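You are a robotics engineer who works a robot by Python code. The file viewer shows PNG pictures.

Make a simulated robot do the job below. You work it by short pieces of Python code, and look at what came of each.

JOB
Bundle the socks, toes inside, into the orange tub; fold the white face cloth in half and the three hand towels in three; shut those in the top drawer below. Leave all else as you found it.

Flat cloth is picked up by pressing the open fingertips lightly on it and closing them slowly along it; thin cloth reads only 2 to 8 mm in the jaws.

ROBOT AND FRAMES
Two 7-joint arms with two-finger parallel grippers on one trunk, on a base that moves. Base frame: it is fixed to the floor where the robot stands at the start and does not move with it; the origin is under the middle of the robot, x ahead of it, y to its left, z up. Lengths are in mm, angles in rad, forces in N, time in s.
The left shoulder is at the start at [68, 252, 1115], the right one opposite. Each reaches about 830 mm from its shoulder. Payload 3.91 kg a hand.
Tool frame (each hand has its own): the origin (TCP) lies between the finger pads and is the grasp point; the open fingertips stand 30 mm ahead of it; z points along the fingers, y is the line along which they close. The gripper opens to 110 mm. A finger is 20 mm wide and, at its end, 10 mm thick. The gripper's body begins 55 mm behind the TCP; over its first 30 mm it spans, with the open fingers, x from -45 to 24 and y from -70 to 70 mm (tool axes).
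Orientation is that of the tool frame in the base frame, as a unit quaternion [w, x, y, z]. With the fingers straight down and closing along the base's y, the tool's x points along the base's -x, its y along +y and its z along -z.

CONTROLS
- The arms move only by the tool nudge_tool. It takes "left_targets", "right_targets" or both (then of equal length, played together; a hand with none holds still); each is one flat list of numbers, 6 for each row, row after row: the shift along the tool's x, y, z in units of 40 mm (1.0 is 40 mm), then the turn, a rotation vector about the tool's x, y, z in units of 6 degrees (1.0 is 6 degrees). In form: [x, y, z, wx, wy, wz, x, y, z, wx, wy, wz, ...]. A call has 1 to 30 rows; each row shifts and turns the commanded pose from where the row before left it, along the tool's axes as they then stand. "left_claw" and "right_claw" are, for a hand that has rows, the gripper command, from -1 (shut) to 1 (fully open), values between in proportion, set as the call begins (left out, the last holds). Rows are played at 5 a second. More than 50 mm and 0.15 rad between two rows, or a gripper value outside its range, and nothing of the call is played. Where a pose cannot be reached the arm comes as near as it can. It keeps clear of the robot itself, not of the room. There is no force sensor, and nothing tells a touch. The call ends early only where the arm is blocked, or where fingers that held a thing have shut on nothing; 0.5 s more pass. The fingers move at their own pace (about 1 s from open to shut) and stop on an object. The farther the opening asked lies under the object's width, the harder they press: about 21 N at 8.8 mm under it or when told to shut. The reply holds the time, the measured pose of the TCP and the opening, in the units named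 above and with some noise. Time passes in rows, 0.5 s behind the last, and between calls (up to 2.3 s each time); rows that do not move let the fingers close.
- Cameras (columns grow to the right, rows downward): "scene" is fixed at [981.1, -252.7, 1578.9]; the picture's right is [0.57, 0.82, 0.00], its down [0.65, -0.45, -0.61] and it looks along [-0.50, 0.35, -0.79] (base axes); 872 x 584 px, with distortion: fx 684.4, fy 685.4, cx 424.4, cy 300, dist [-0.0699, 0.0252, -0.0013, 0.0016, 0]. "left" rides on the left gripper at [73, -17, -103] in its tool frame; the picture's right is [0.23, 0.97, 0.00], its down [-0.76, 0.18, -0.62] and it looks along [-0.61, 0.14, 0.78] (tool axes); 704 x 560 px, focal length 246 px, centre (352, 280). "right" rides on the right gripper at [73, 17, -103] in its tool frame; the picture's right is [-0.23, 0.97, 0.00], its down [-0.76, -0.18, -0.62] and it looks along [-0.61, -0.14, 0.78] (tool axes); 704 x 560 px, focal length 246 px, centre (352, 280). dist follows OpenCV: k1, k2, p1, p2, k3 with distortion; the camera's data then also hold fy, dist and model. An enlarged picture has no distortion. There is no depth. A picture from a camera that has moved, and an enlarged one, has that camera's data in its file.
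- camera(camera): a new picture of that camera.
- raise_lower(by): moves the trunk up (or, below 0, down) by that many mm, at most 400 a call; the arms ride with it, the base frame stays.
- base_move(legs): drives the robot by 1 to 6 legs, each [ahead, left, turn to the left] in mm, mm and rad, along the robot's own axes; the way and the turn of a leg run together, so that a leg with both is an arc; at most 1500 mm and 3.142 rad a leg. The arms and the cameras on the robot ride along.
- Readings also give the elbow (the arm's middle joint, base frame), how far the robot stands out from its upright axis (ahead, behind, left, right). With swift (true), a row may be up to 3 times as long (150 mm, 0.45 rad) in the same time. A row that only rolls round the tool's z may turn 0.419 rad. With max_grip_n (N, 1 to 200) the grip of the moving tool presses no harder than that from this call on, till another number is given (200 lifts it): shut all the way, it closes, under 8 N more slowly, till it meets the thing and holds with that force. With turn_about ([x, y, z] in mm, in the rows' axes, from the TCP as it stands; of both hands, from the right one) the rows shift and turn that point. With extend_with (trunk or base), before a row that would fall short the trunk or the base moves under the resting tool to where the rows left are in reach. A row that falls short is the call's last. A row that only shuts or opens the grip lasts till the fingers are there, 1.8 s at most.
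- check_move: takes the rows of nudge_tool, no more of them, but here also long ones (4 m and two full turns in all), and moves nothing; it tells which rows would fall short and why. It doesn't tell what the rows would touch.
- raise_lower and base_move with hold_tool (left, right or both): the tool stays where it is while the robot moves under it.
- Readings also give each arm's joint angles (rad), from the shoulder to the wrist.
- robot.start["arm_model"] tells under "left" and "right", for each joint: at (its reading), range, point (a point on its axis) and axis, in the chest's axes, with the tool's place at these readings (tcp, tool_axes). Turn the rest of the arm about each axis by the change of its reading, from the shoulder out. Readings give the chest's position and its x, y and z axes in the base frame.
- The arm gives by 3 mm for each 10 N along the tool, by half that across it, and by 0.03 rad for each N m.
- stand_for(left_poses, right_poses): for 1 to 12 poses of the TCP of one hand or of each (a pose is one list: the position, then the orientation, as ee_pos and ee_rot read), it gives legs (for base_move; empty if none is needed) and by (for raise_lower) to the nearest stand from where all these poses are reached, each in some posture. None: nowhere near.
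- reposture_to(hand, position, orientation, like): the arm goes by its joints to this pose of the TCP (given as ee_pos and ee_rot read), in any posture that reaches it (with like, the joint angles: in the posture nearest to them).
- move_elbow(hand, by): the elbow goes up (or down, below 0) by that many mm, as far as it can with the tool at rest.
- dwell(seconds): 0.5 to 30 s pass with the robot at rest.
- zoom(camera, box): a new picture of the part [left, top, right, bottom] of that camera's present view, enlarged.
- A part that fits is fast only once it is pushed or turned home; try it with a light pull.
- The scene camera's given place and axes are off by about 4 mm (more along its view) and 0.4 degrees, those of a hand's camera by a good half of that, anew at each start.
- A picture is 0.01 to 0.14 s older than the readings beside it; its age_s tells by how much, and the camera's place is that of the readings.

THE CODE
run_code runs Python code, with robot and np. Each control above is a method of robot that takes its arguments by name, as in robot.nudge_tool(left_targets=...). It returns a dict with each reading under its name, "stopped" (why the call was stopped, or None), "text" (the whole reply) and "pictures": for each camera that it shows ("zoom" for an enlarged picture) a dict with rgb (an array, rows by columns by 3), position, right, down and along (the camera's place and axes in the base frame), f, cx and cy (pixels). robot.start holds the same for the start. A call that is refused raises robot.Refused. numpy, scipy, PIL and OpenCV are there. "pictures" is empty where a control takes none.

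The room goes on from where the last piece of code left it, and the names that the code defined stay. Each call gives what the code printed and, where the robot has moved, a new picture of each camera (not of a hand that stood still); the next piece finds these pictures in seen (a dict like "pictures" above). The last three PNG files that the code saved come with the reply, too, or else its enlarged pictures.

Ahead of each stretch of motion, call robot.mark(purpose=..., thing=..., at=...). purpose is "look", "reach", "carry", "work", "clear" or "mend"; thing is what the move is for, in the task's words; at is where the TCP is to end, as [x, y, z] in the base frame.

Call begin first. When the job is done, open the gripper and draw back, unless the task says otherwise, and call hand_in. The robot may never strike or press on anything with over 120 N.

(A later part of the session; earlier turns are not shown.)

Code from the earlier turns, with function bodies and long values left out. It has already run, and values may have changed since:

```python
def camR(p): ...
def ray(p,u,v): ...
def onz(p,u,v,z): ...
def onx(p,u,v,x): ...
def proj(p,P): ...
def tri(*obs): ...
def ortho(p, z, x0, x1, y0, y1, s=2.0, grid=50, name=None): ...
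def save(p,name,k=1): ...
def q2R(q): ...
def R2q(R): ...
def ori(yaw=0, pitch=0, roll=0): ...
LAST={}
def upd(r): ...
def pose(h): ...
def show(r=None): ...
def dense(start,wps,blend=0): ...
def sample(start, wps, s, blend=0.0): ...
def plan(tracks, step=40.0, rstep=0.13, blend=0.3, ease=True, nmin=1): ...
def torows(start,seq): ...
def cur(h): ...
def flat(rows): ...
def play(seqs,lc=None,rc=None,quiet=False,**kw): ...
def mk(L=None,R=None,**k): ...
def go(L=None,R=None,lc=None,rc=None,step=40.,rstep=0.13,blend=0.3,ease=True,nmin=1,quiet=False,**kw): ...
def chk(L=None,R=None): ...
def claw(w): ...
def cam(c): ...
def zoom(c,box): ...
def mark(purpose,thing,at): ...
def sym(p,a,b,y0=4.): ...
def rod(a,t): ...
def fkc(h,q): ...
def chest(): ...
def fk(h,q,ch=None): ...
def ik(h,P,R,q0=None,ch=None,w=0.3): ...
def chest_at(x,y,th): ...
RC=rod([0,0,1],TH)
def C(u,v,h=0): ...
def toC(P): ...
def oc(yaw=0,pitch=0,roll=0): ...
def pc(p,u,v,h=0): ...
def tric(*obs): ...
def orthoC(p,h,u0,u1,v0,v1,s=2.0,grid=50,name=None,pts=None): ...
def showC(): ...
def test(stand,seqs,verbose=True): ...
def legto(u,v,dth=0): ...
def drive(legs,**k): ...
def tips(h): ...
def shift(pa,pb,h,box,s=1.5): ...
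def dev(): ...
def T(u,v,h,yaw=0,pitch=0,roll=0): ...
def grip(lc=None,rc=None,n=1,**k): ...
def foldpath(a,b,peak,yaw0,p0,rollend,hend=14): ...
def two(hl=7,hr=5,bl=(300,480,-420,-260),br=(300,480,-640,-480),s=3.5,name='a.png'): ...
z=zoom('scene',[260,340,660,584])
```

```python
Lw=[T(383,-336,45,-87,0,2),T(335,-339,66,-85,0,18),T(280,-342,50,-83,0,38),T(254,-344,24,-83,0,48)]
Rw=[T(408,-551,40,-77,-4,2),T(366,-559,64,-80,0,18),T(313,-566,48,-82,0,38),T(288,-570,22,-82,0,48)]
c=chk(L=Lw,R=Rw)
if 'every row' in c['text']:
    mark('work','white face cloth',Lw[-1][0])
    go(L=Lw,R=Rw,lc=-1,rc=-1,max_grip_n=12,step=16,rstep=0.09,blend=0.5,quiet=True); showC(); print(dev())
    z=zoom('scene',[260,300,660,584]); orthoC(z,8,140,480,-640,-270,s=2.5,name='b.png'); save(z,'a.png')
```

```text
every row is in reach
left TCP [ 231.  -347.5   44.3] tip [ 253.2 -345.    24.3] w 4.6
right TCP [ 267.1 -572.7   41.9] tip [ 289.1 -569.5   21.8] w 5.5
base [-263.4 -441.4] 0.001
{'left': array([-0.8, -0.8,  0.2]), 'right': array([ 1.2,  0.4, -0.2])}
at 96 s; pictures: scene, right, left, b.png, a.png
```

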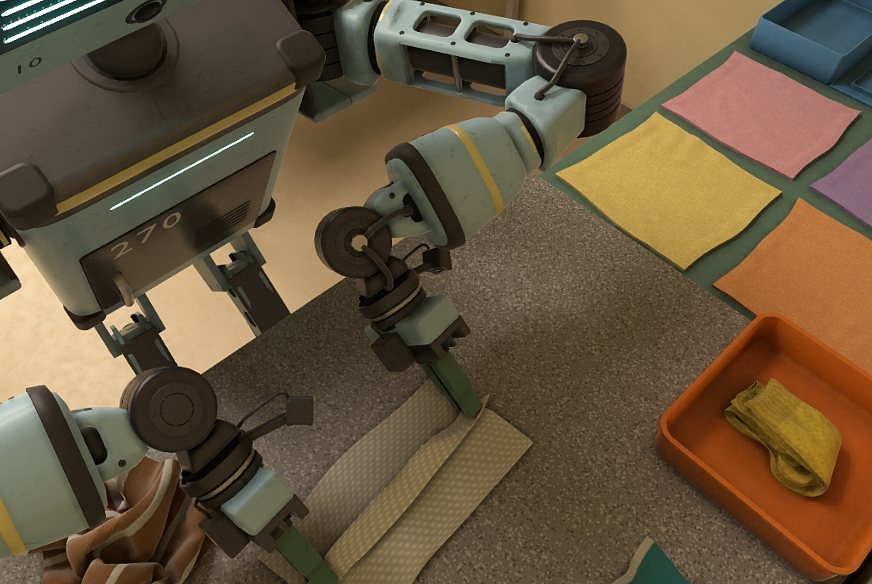

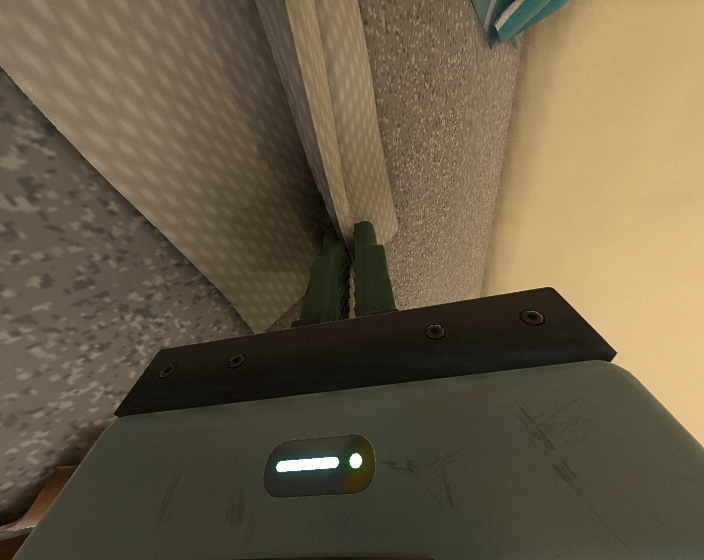

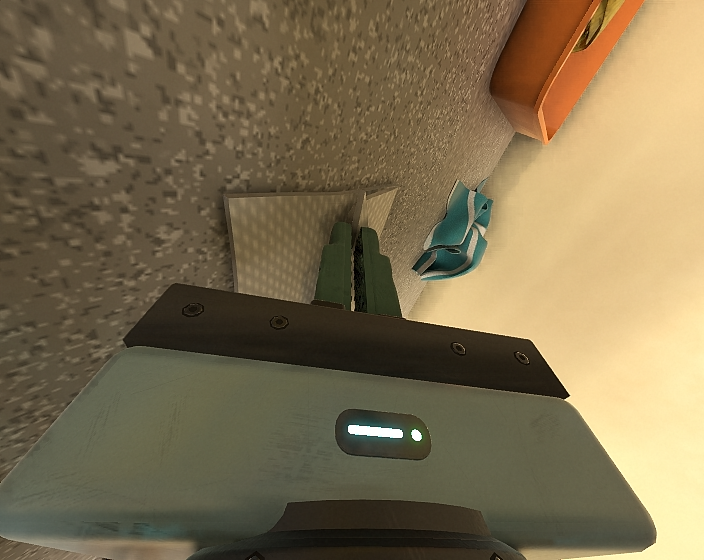

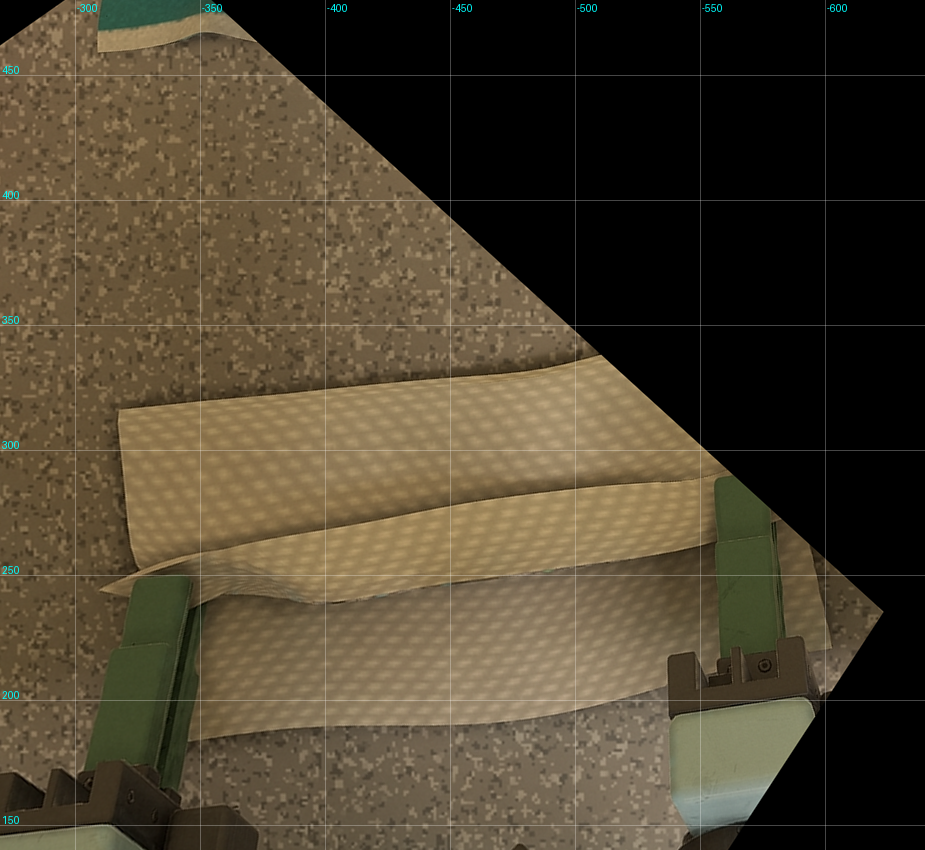

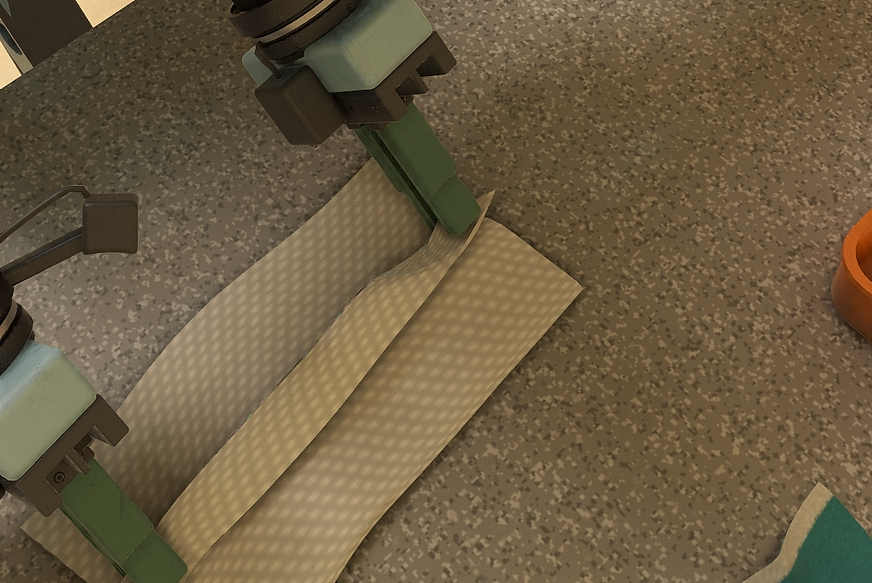

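```python
def shifted(h,d):
    p,R=cur(h); return (p+R.apply(d),R)
mark('clear','white face cloth',shifted('left',[0,20,0])[0])
go(L=[shifted('left',[0,20,0])],R=[shifted('right',[0,20,0])],lc=claw(45),rc=claw(45),max_grip_n=20,nmin=2,ease=False,quiet=True); showC(); print(dev())
z=zoom('scene',[260,300,660,584]); zoom('left',[200,130,480,350]); zoom('right',[200,60,480,300])
```

```text
left TCP [ 244.4 -344.8   58.6] tip [ 266.5 -342.2   38.5] w 44.7
right TCP [ 280.4 -570.7   56.2] tip [ 302.6 -567.5   36.2] w 44.4
base [-263.4 -441.4] 0.001
{'left': array([-0.7,  0.3, -0.3]), 'right': array([ 1.2,  0.6, -0.7])}
at 97 s; pictures: scene, right, left, 197_zoom.png, 198_zoom.png, 199_zoom.png
```

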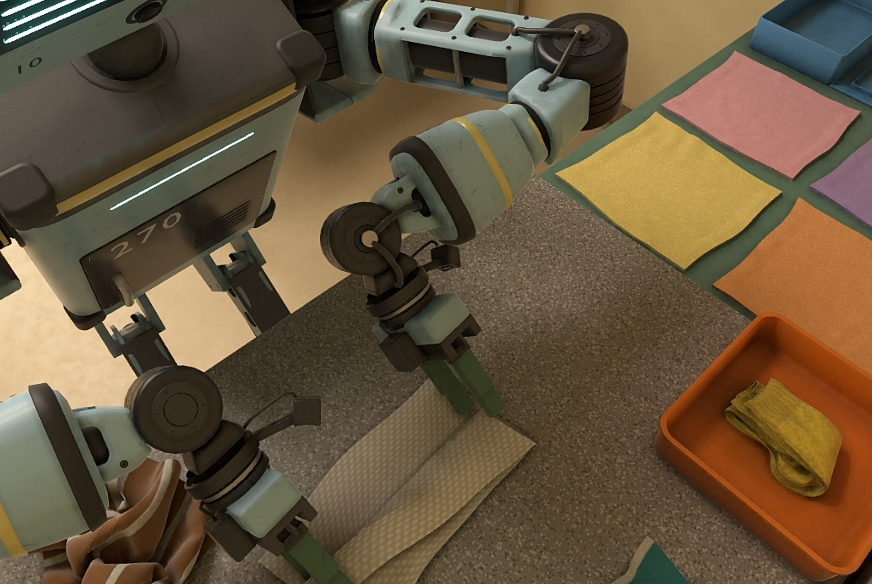

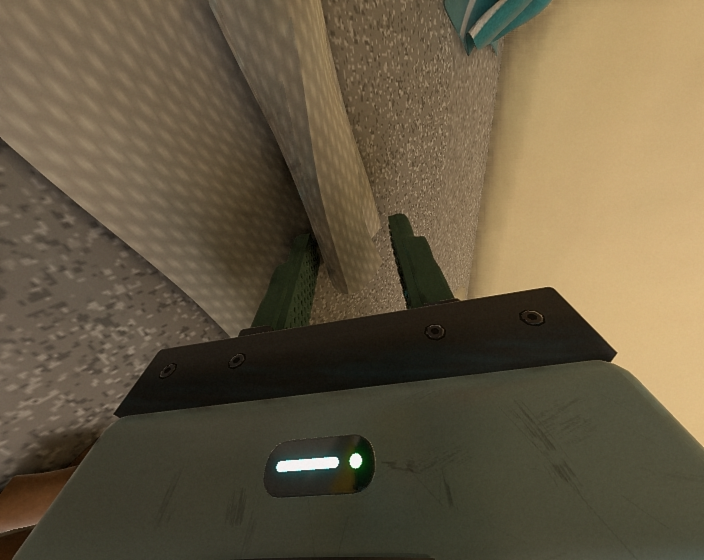

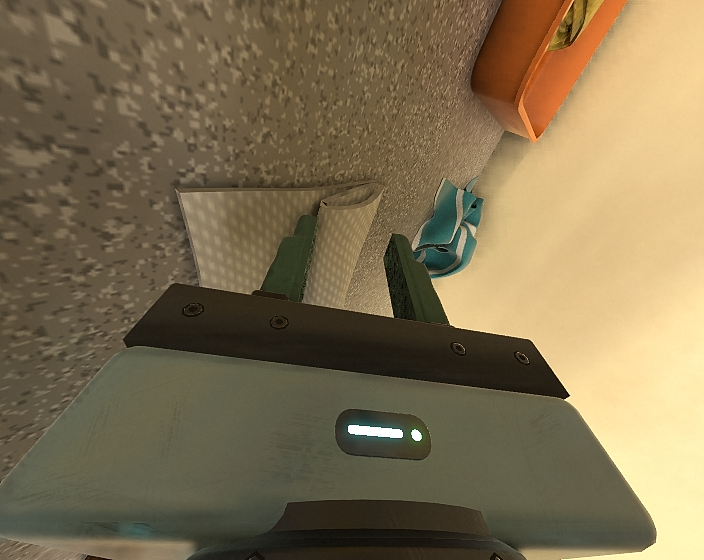

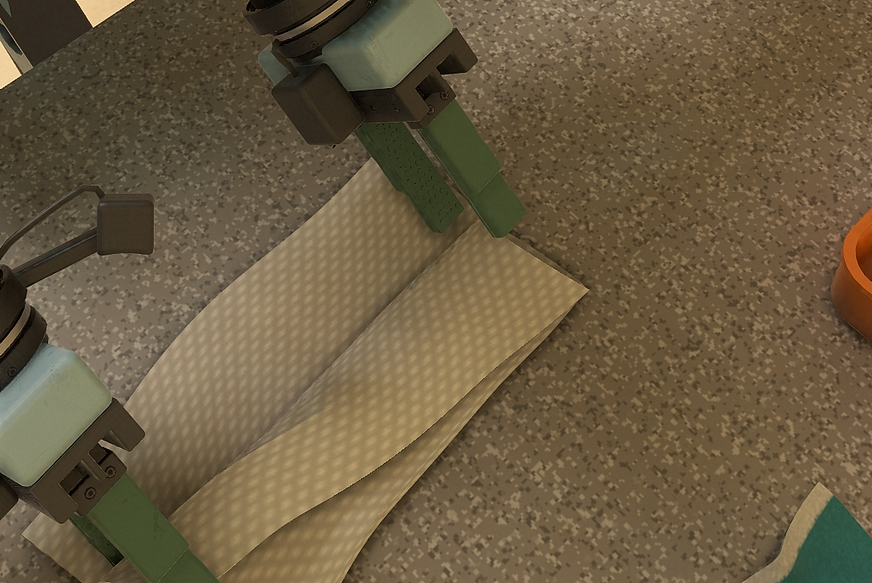

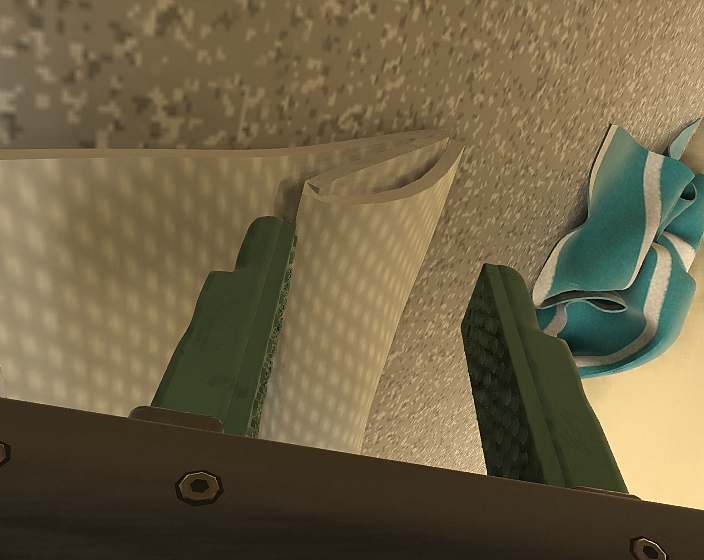

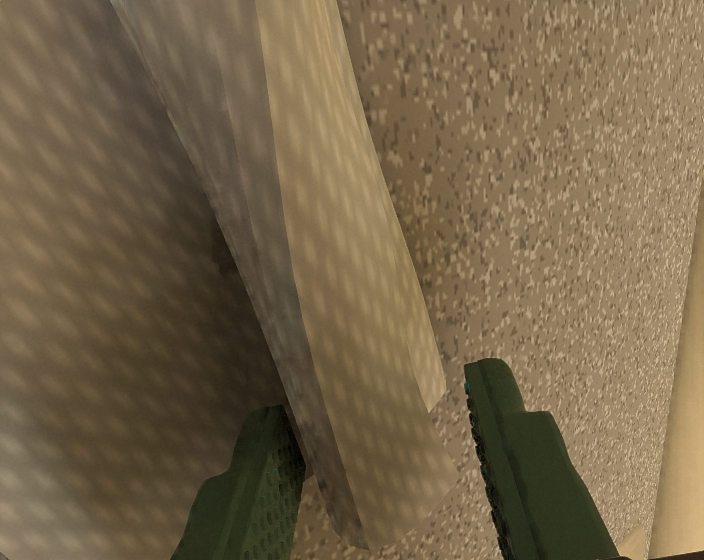

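```python
mark('mend','white face cloth',T(225,-341,9,-86,5)[0])
Lw=[T(225,-343,48,-85,2,28),T(198,-342,24,-86,5,0),T(200,-342,12,-86,5,0),T(225,-340,12,-86,5,0)]
Rw=[T(260,-578,46,-82,-2,28),T(231,-588,22,-81,-5,0),T(233,-588,10,-81,-5,0),T(258,-584,10,-81,-5,0)]
c=chk(L=Lw,R=Rw)
if 'every row' in c['text']:
    go(L=Lw,R=Rw,lc=claw(70),rc=claw(70),step=14,rstep=0.12,blend=0.3,quiet=True); showC(); print(dev())
    pl,pr=two(hl=9,hr=7,bl=(140,360,-420,-290),br=(160,380,-640,-510),s=3.5)
```

```text
every row is in reach
left TCP [ 223.5 -337.1   41.3] tip [ 223.6 -339.7   11.4] w 69.7
right TCP [ 259.8 -585.9   40.4] tip [ 259.4 -583.2   10.5] w 69.3
base [-263.4 -441.4] 0.001
{'left': array([-1.3,  0.3, -0.6]), 'right': array([1.4, 0.7, 0.5])}
at 100 s; pictures: scene, right, left, a.png
```

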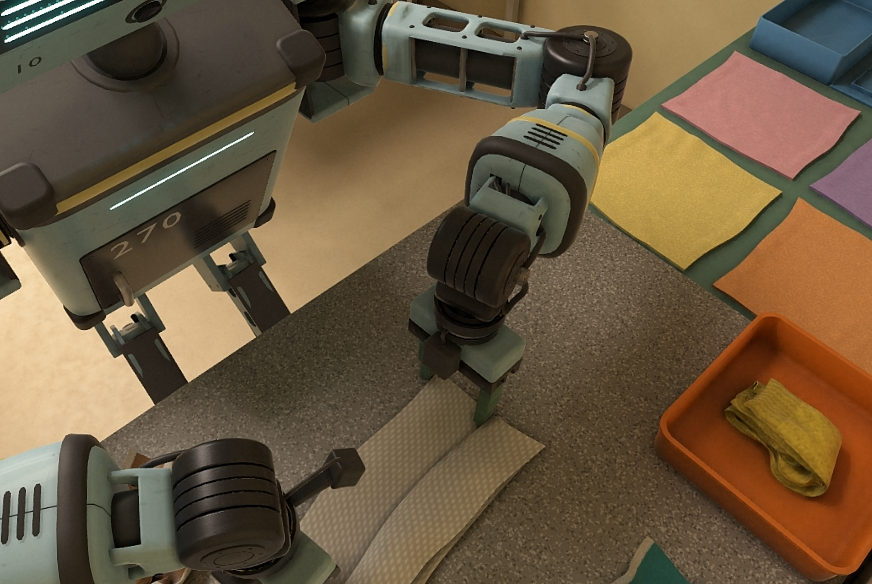

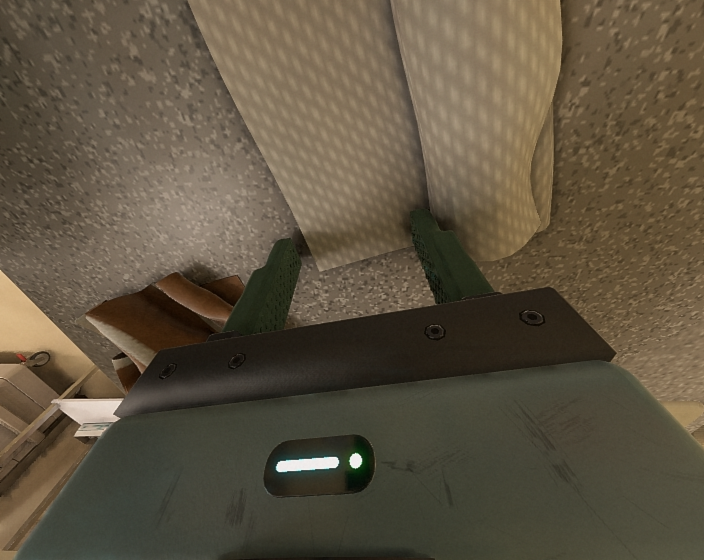

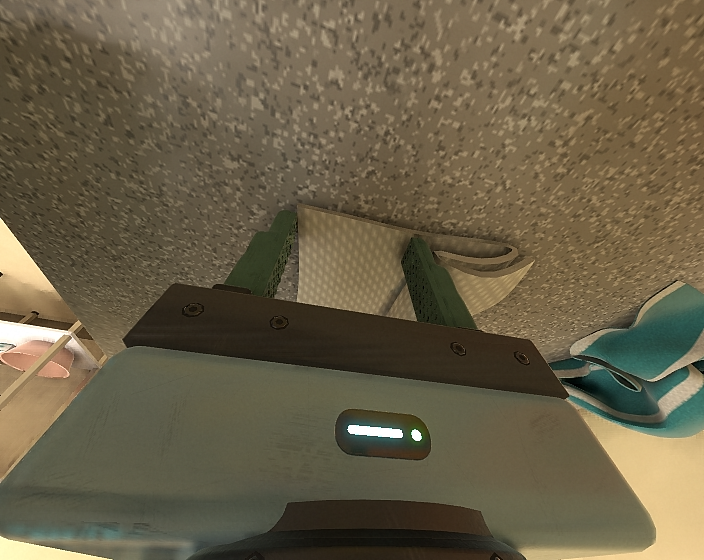

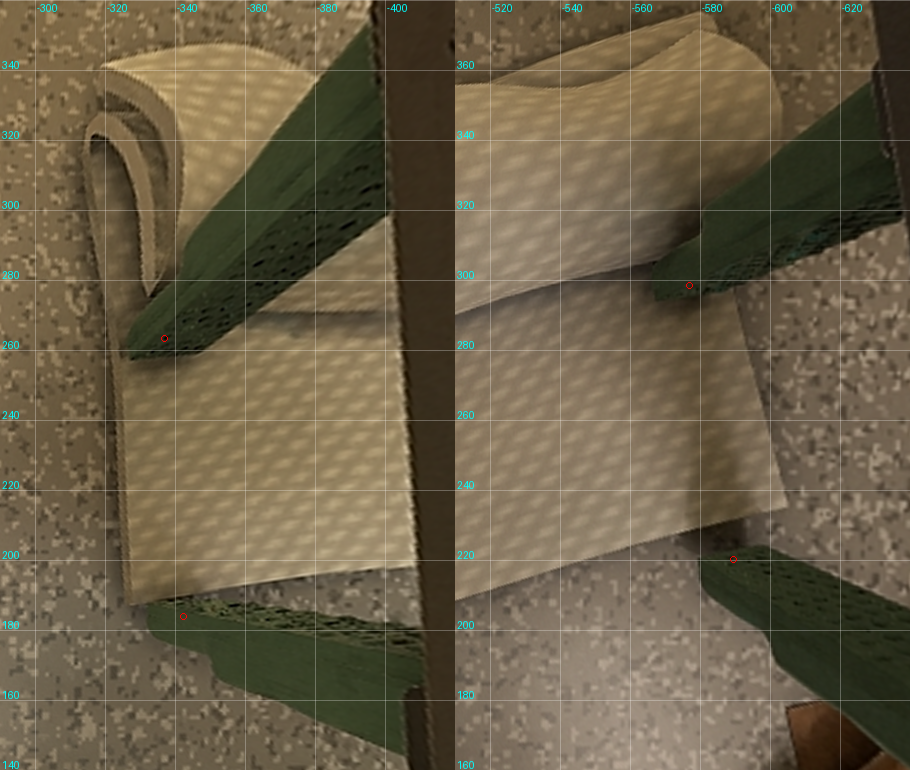

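```python
gl=(233,-340); gr=(269,-581)
go(L=[T(*gl,12,-86,5),T(*gl,7.3,-86,5)],R=[T(*gr,10,-79,-5),T(*gr,5,-79,-5)],lc=claw(66),rc=claw(64),step=5,blend=0.1,quiet=True); showC(); print(dev())
zoom('left',[230,140,480,330]); zoom('right',[230,130,480,320])
```

```text
left TCP [ 231.3 -337.5   38. ] tip [ 231.6 -340.1    8.1] w 65.6
right TCP [ 270.3 -583.1   37.1] tip [ 270.1 -580.4    7.2] w 64.2
base [-263.4 -441.4] 0.001
{'left': array([-1.5, -0.1,  0.8]), 'right': array([0.8, 0.5, 2.2])}
at 101 s; pictures: scene, right, left, 207_zoom.png, 208_zoom.png
```

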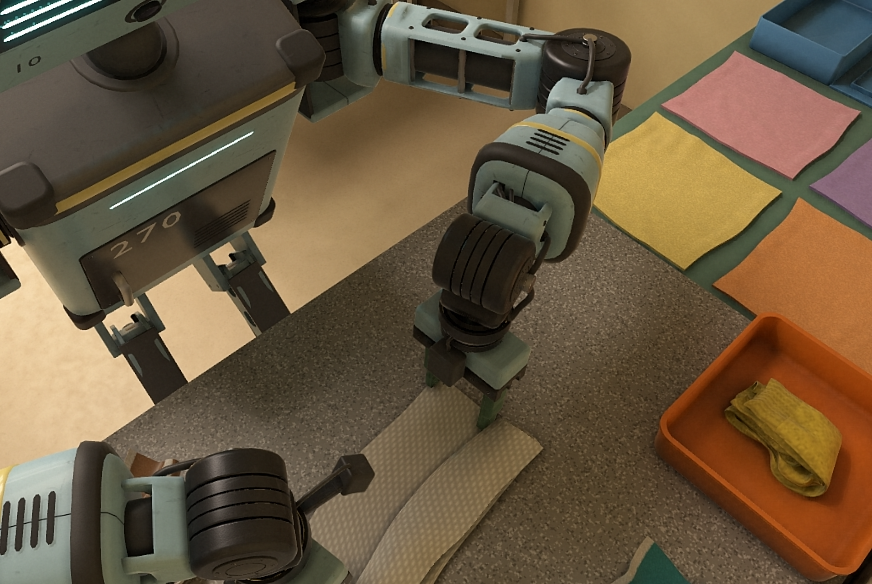

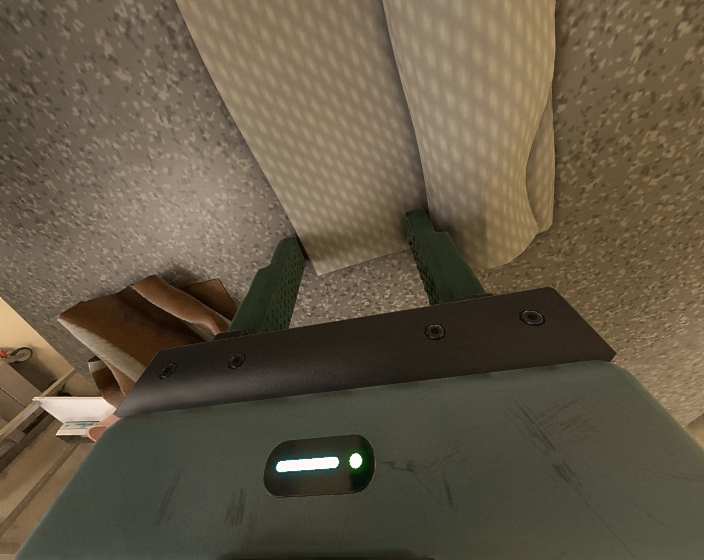

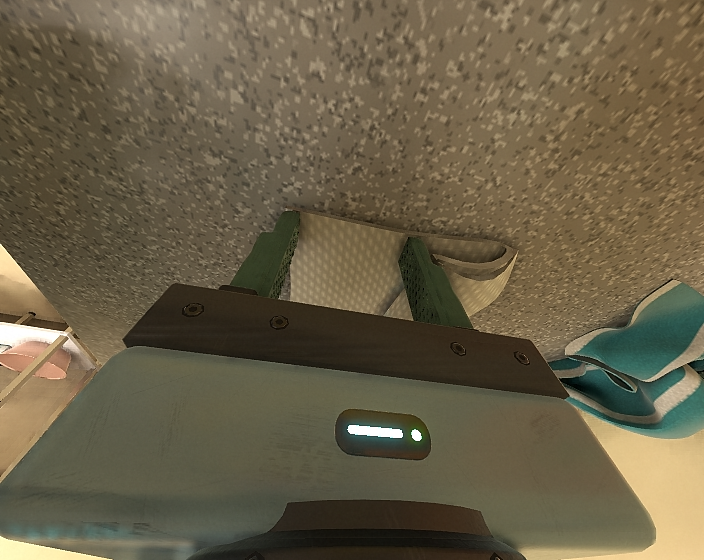

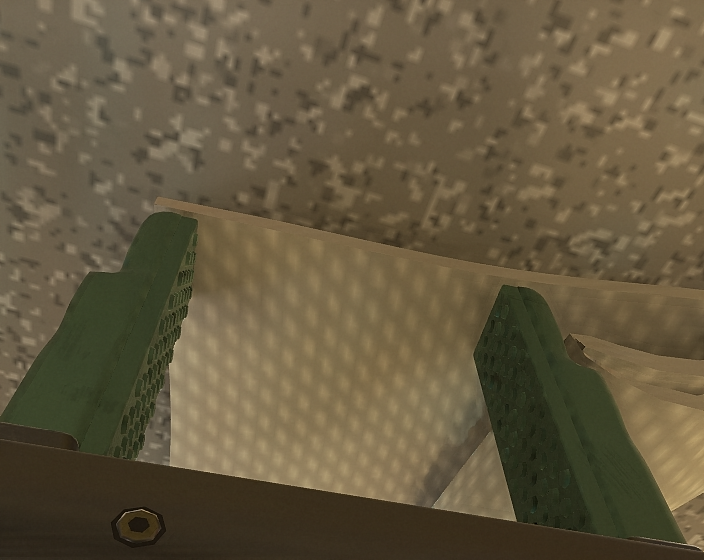

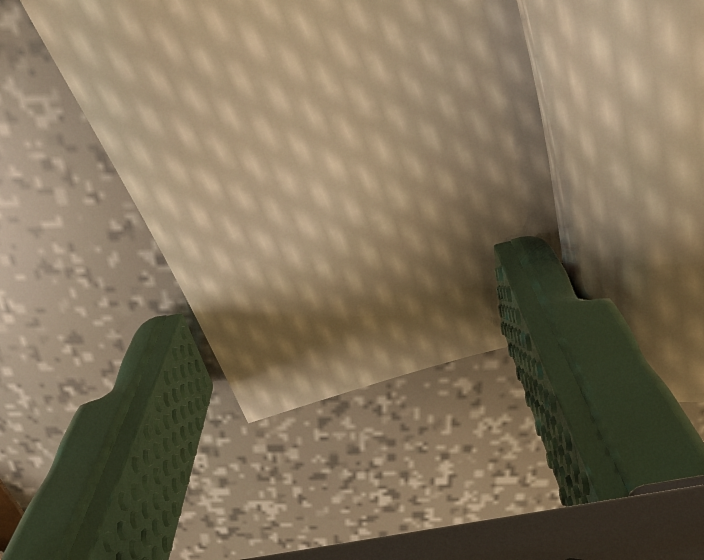

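```python
mark('mend','white face cloth',T(*gr,3,-79,-5,3.5)[0])
go(L=[T(*gl,5.8,-86,5)],R=[T(*gr,2.8,-79,-5,3.5)],step=5,quiet=True); print(dev())
go(L=[T(gl[0]+6,gl[1],5.8,-86,5)],R=[T(gr[0]+6,gr[1]+1,3.3,-79,-5,3.5)],lc=-1,rc=-1,nmin=8,max_grip_n=7.9,ease=False,blend=0,quiet=True); print(dev(),LAST['left_gripper_width'],LAST['right_gripper_width'],LAST['t'])
zoom('left',[230,140,480,330]); zoom('right',[230,130,480,320])
```

```text
{'left': array([-1.4,  0. ,  2.1]), 'right': array([1.2, 0.3, 3.8])}
{'left': array([-2.2, -0.9,  2.2]), 'right': array([0.4, 1.7, 3.4])} 4.4 12.8 108.9
at 109 s; pictures: scene, right, left, 212_zoom.png, 213_zoom.png
```

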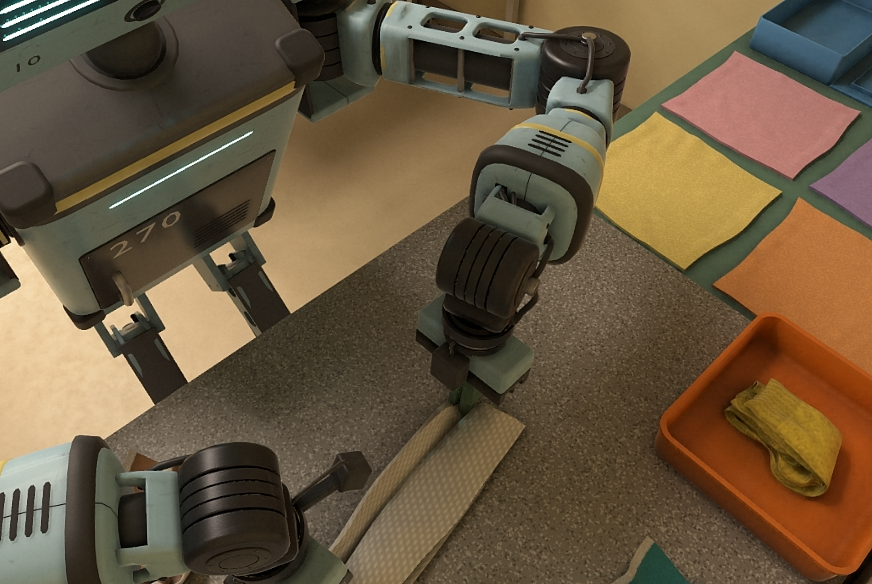

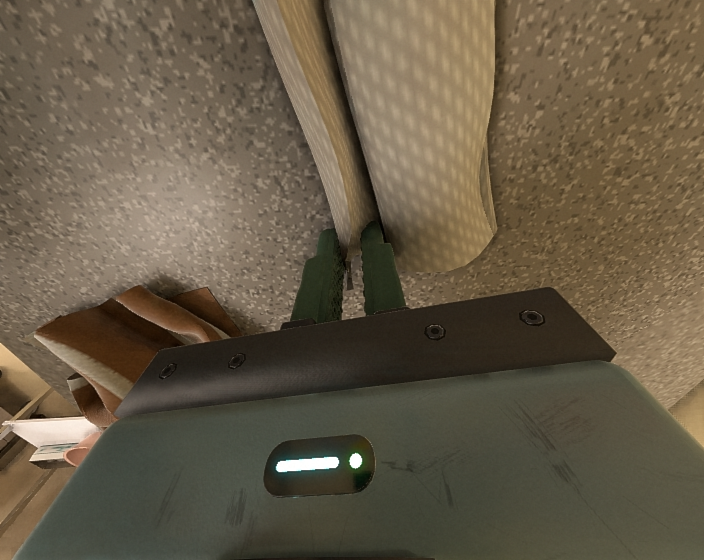

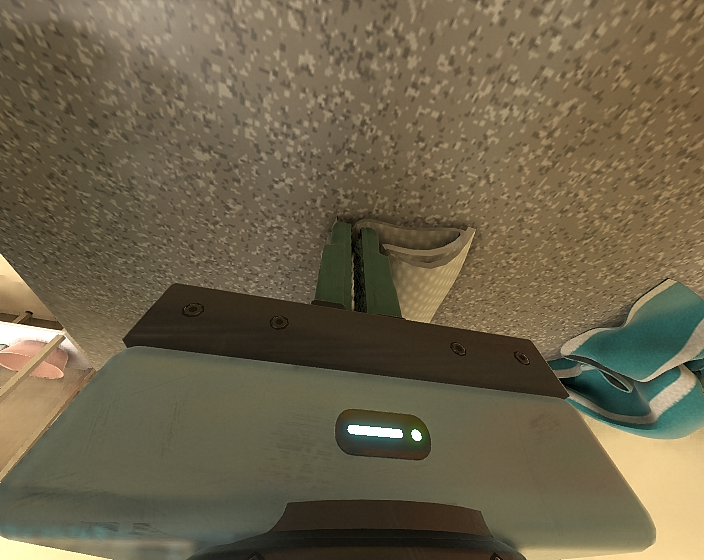

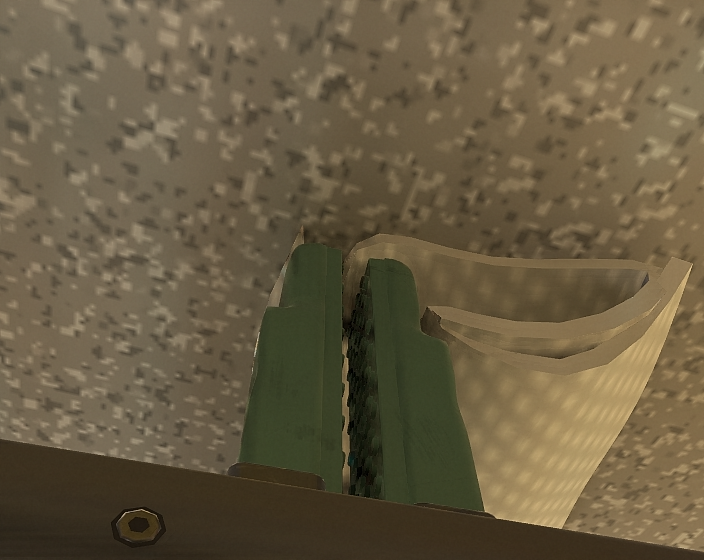

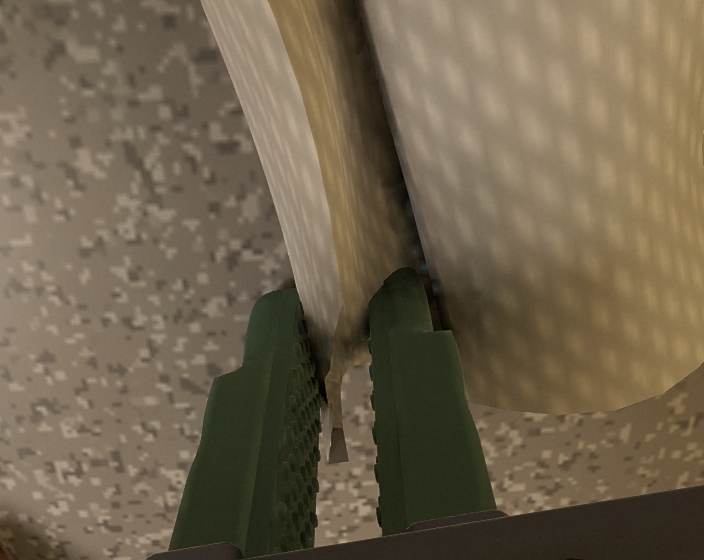

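```python
go(L=[T(gl[0]+6,gl[1],11,-86,5)],R=[T(gr[0]+6,gr[1]+1,9,-79,-5,2)],lc=-1,rc=-1,max_grip_n=15,nmin=2,ease=False,quiet=True); print(LAST['left_gripper_width'],LAST['right_gripper_width'])
mark('work','white face cloth',T(300,-358,250,-90)[0])
Lw=[T(255,-344,70,-87,3),T(300,-358,250,-90,0)]; Rw=[T(282,-585,68,-83,-3),T(300,-602,248,-90,0)]
c=chk(L=Lw,R=Rw)
if 'every row' in c['text'] and LAST['right_gripper_width']>2:
    go(L=Lw,R=Rw,step=25,quiet=True); showC(); print(dev())
```

```text
4.0 5.9
every row is in reach
left TCP [ 298.2 -358.2  279.6] tip [ 298.4 -358.2  249.6] w 4.0
right TCP [ 301.5 -601.1  277.4] tip [ 301.5 -601.   247.4] w 5.7
base [-263.4 -441.4] 0.001
{'left': array([-1.8, -0.2, -0.4]), 'right': array([ 1.5,  0.9, -0.6])}
at 113 s; pictures: scene, right, left
```

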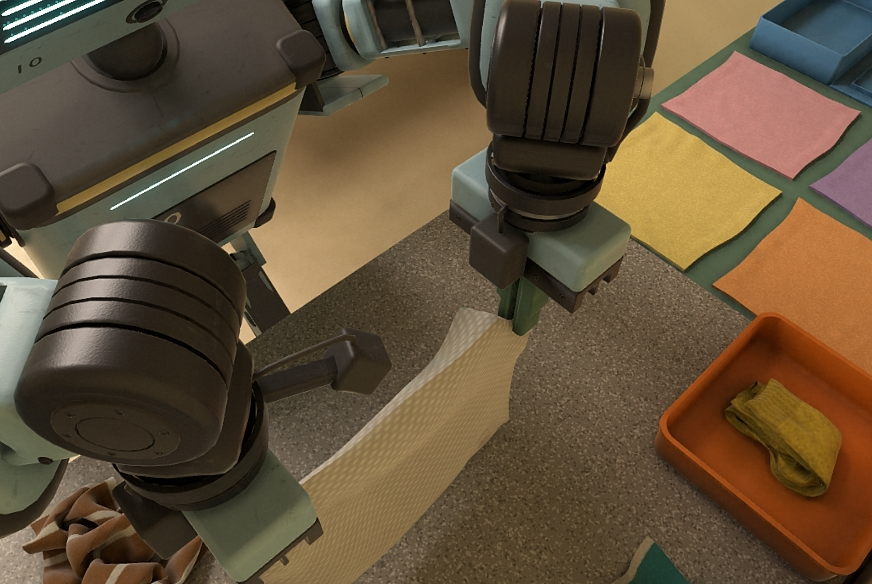

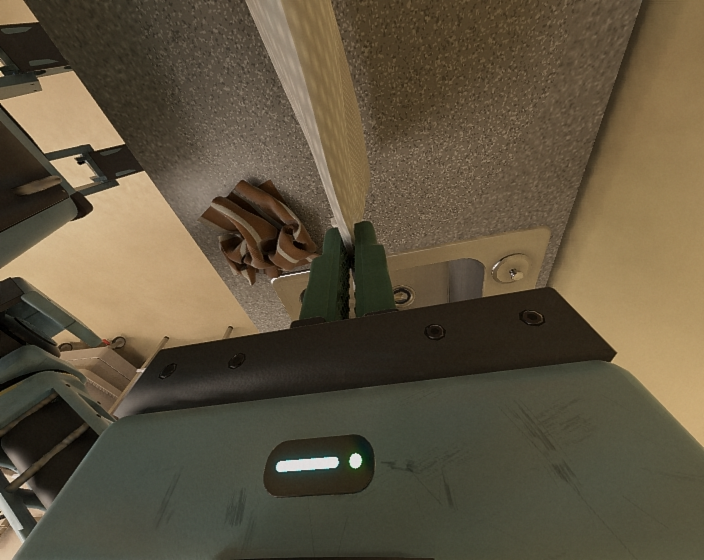

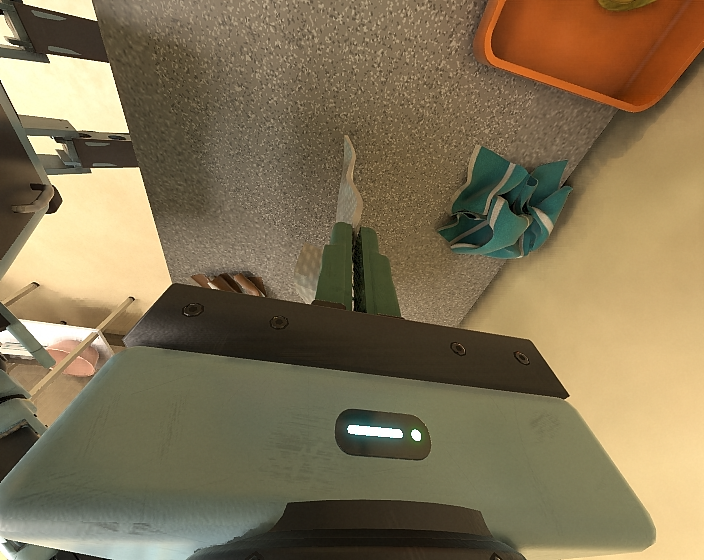

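```python
z=zoom('scene',[240,270,600,584]); zl=zoom('left',[250,110,470,320]); zr=zoom('right',[200,0,500,270])
```

```text
at 115 s; pictures: 219_zoom.png, 220_zoom.png, 221_zoom.png
```

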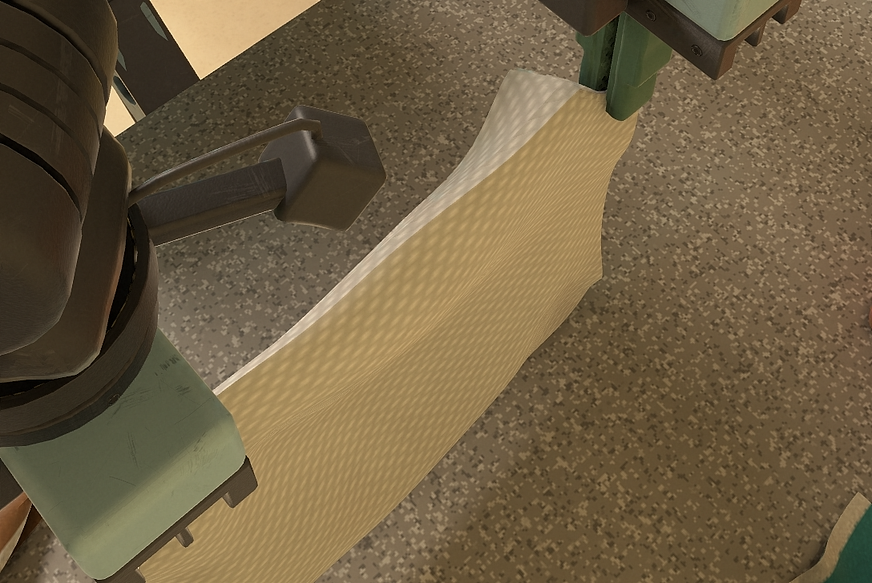

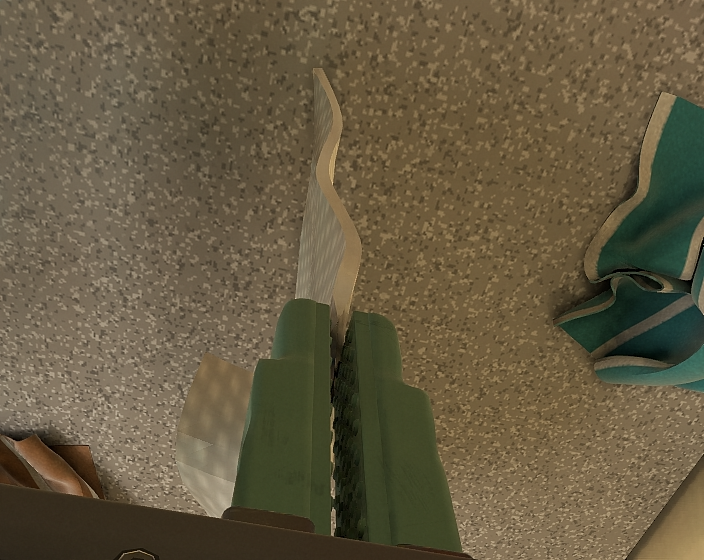

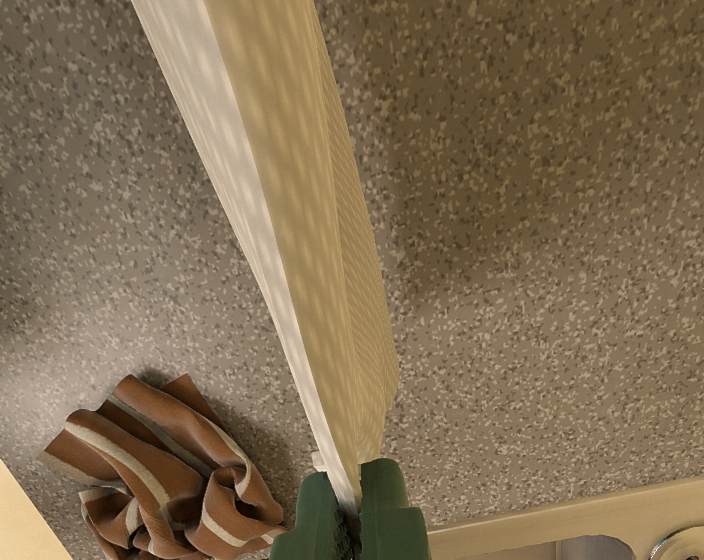

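```python
def onu(p,a,b,u):
    o,d=ray(p,a,b); o=toC(o); d=d@RC; return (o+d*(u-o[0])/d[0]).round(1)
def onv(p,a,b,v):
    o,d=ray(p,a,b); o=toC(o); d=d@RC; return (o+d*(v-o[1])/d[1]).round(1)
print(tric((z,601,277),(zl,318,68)))
print(onv(zl,318,68,-345),onv(zl,318,68,-350), onv(zr,398,385,-622), onv(zr,398,385,-615))
for a in [(601,277),(528,358),(430,470),(335,583)]: print(onu(z,*a,300))
print(tric((z,512,69),(zl,206,352)))
```

```text
(array([ 289.1, -333.3,   39.8]), [2.5, 2.5])
[ 288.4 -345.   -32.4] [ 289.1 -350.   -66.8] [ 320.6 -622.    89.4] [ 320.5 -615.   111. ]
[ 300.  -345.7   69.4]
[ 300.  -398.5   46.2]
[ 300.  -468.7   10.6]
[ 300.  -537.3  -30.8]
(array([ 262.2, -376.2,  237.9]), [7.3, 7.3])
at 115 s; pictures: none, as the robot has not moved
```

```python
def both(seq,vl,vr,dl=0,dr=-2,yaw=-90,dul=1.5,dur=-1.5):
    return [T(u+dul,vl,h+dl,yaw,0,r) for u,h,r in seq],[T(u+dur,vr,h+dr,yaw,0,r) for u,h,r in seq]
Lw,Rw=both([(290,222,0),(312,200,2),(345,172,6),(430,82,15)],-358,-602)
c=chk(L=Lw,R=Rw)
if 'every row' in c['text']:
    mark('work','white face cloth',Lw[-1][0])
    go(L=Lw,R=Rw,step=15,quiet=True); showC(); print(dev())
    pl,pr=two(hl=8,hr=6,bl=(260,480,-460,-300),br=(260,480,-660,-480),s=3)
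```

```text
every row is in reach
left TCP [ 423.2 -358.2  110.8] tip [ 430.8 -358.2   81.8] w 4.0
right TCP [ 422.1 -601.5  108.2] tip [ 429.8 -601.5   79.2] w 5.7
base [-263.4 -441.4] 0.001
{'left': array([-0.6, -0.2, -0.2]), 'right': array([ 1.3,  0.5, -0.8])}
at 120 s; pictures: scene, right, left, a.png
```

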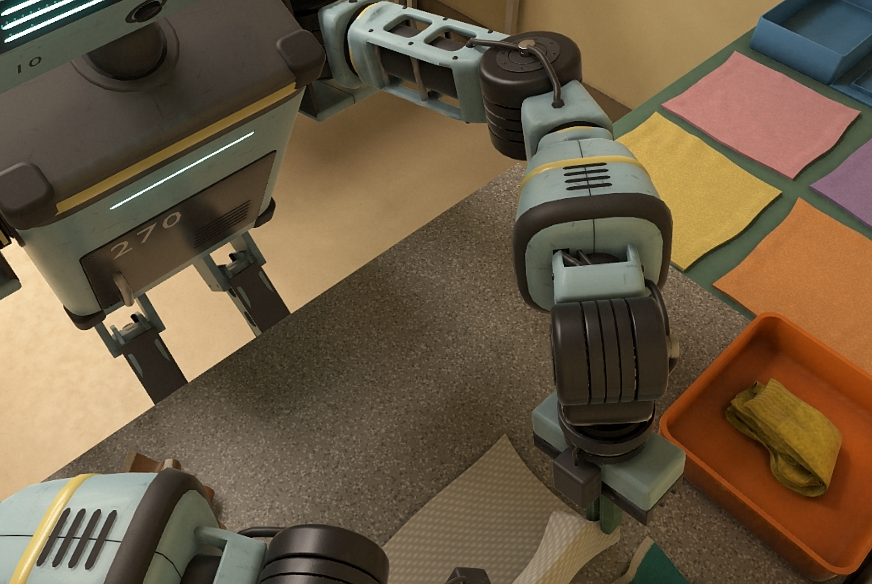

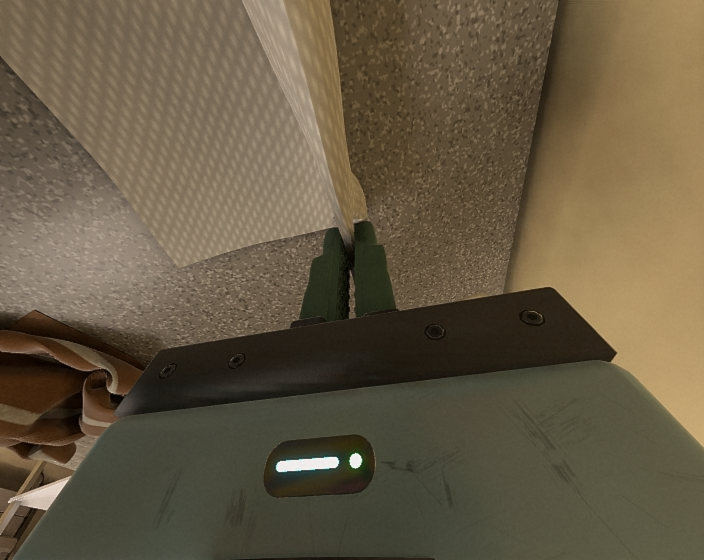

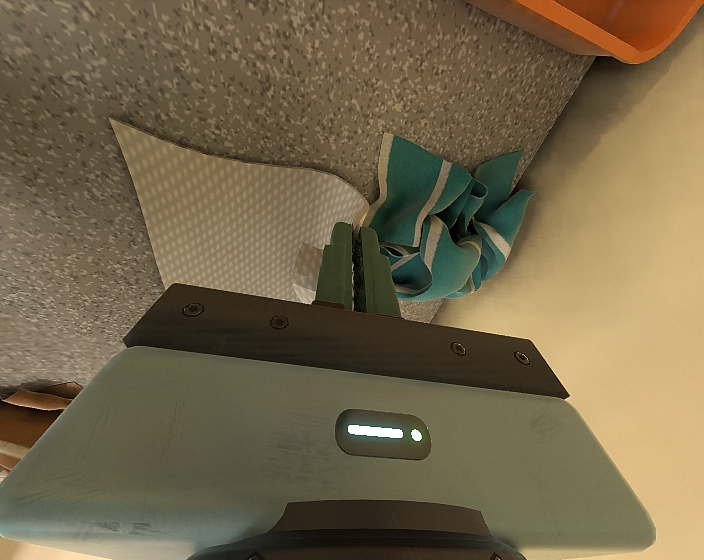

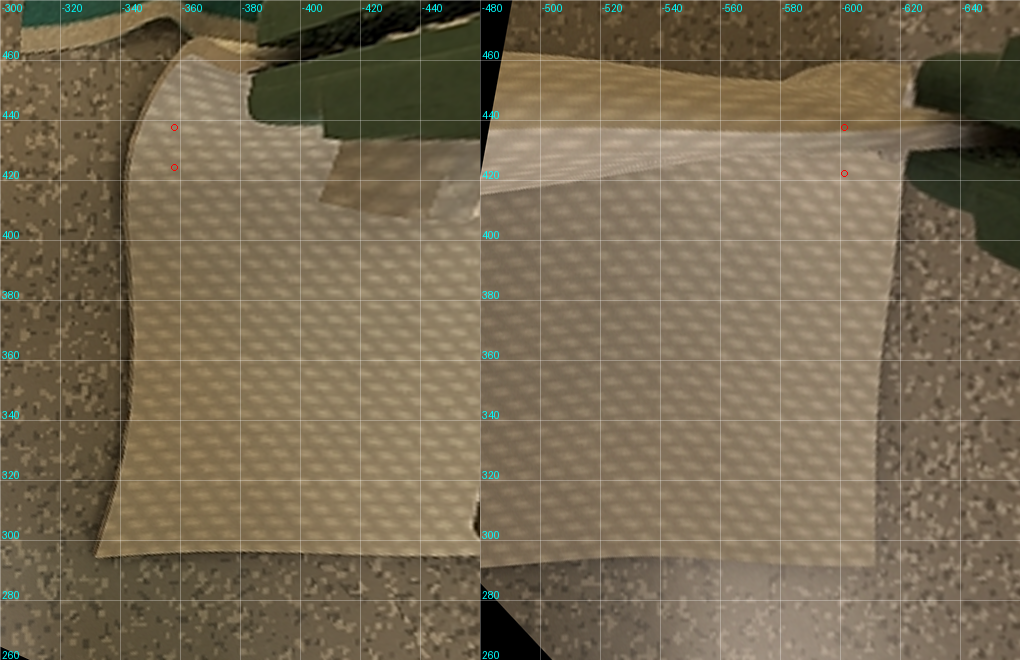

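```python
Lw=[T(405,-357,66,-90,0,10),T(376,-356,38,-90,0,3),T(368,-355,16,-90,0,0)]
Rw=[T(398,-599,64,-90,0,10),T(363,-597,36,-90,0,3),T(353,-596,14.5,-90,0,0)]
mark('work','white face cloth',Lw[-1][0])
go(L=Lw,R=Rw,step=13,blend=0.5,quiet=True); showC(); print(dev())
pl,pr=two(hl=12,hr=10,bl=(260,480,-460,-300),br=(260,480,-660,-480),s=3)
```

```text
left TCP [ 367.  -355.4   45.5] tip [ 367.  -355.4   15.5] w 3.7
right TCP [ 354.4 -594.5   45. ] tip [ 354.3 -594.5   15. ] w 5.7
base [-263.3 -441.5] 0.001
{'left': array([-1. , -0.4, -0.5]), 'right': array([1.4, 1.5, 0.5])}
at 122 s; pictures: scene, right, left, a.png
```

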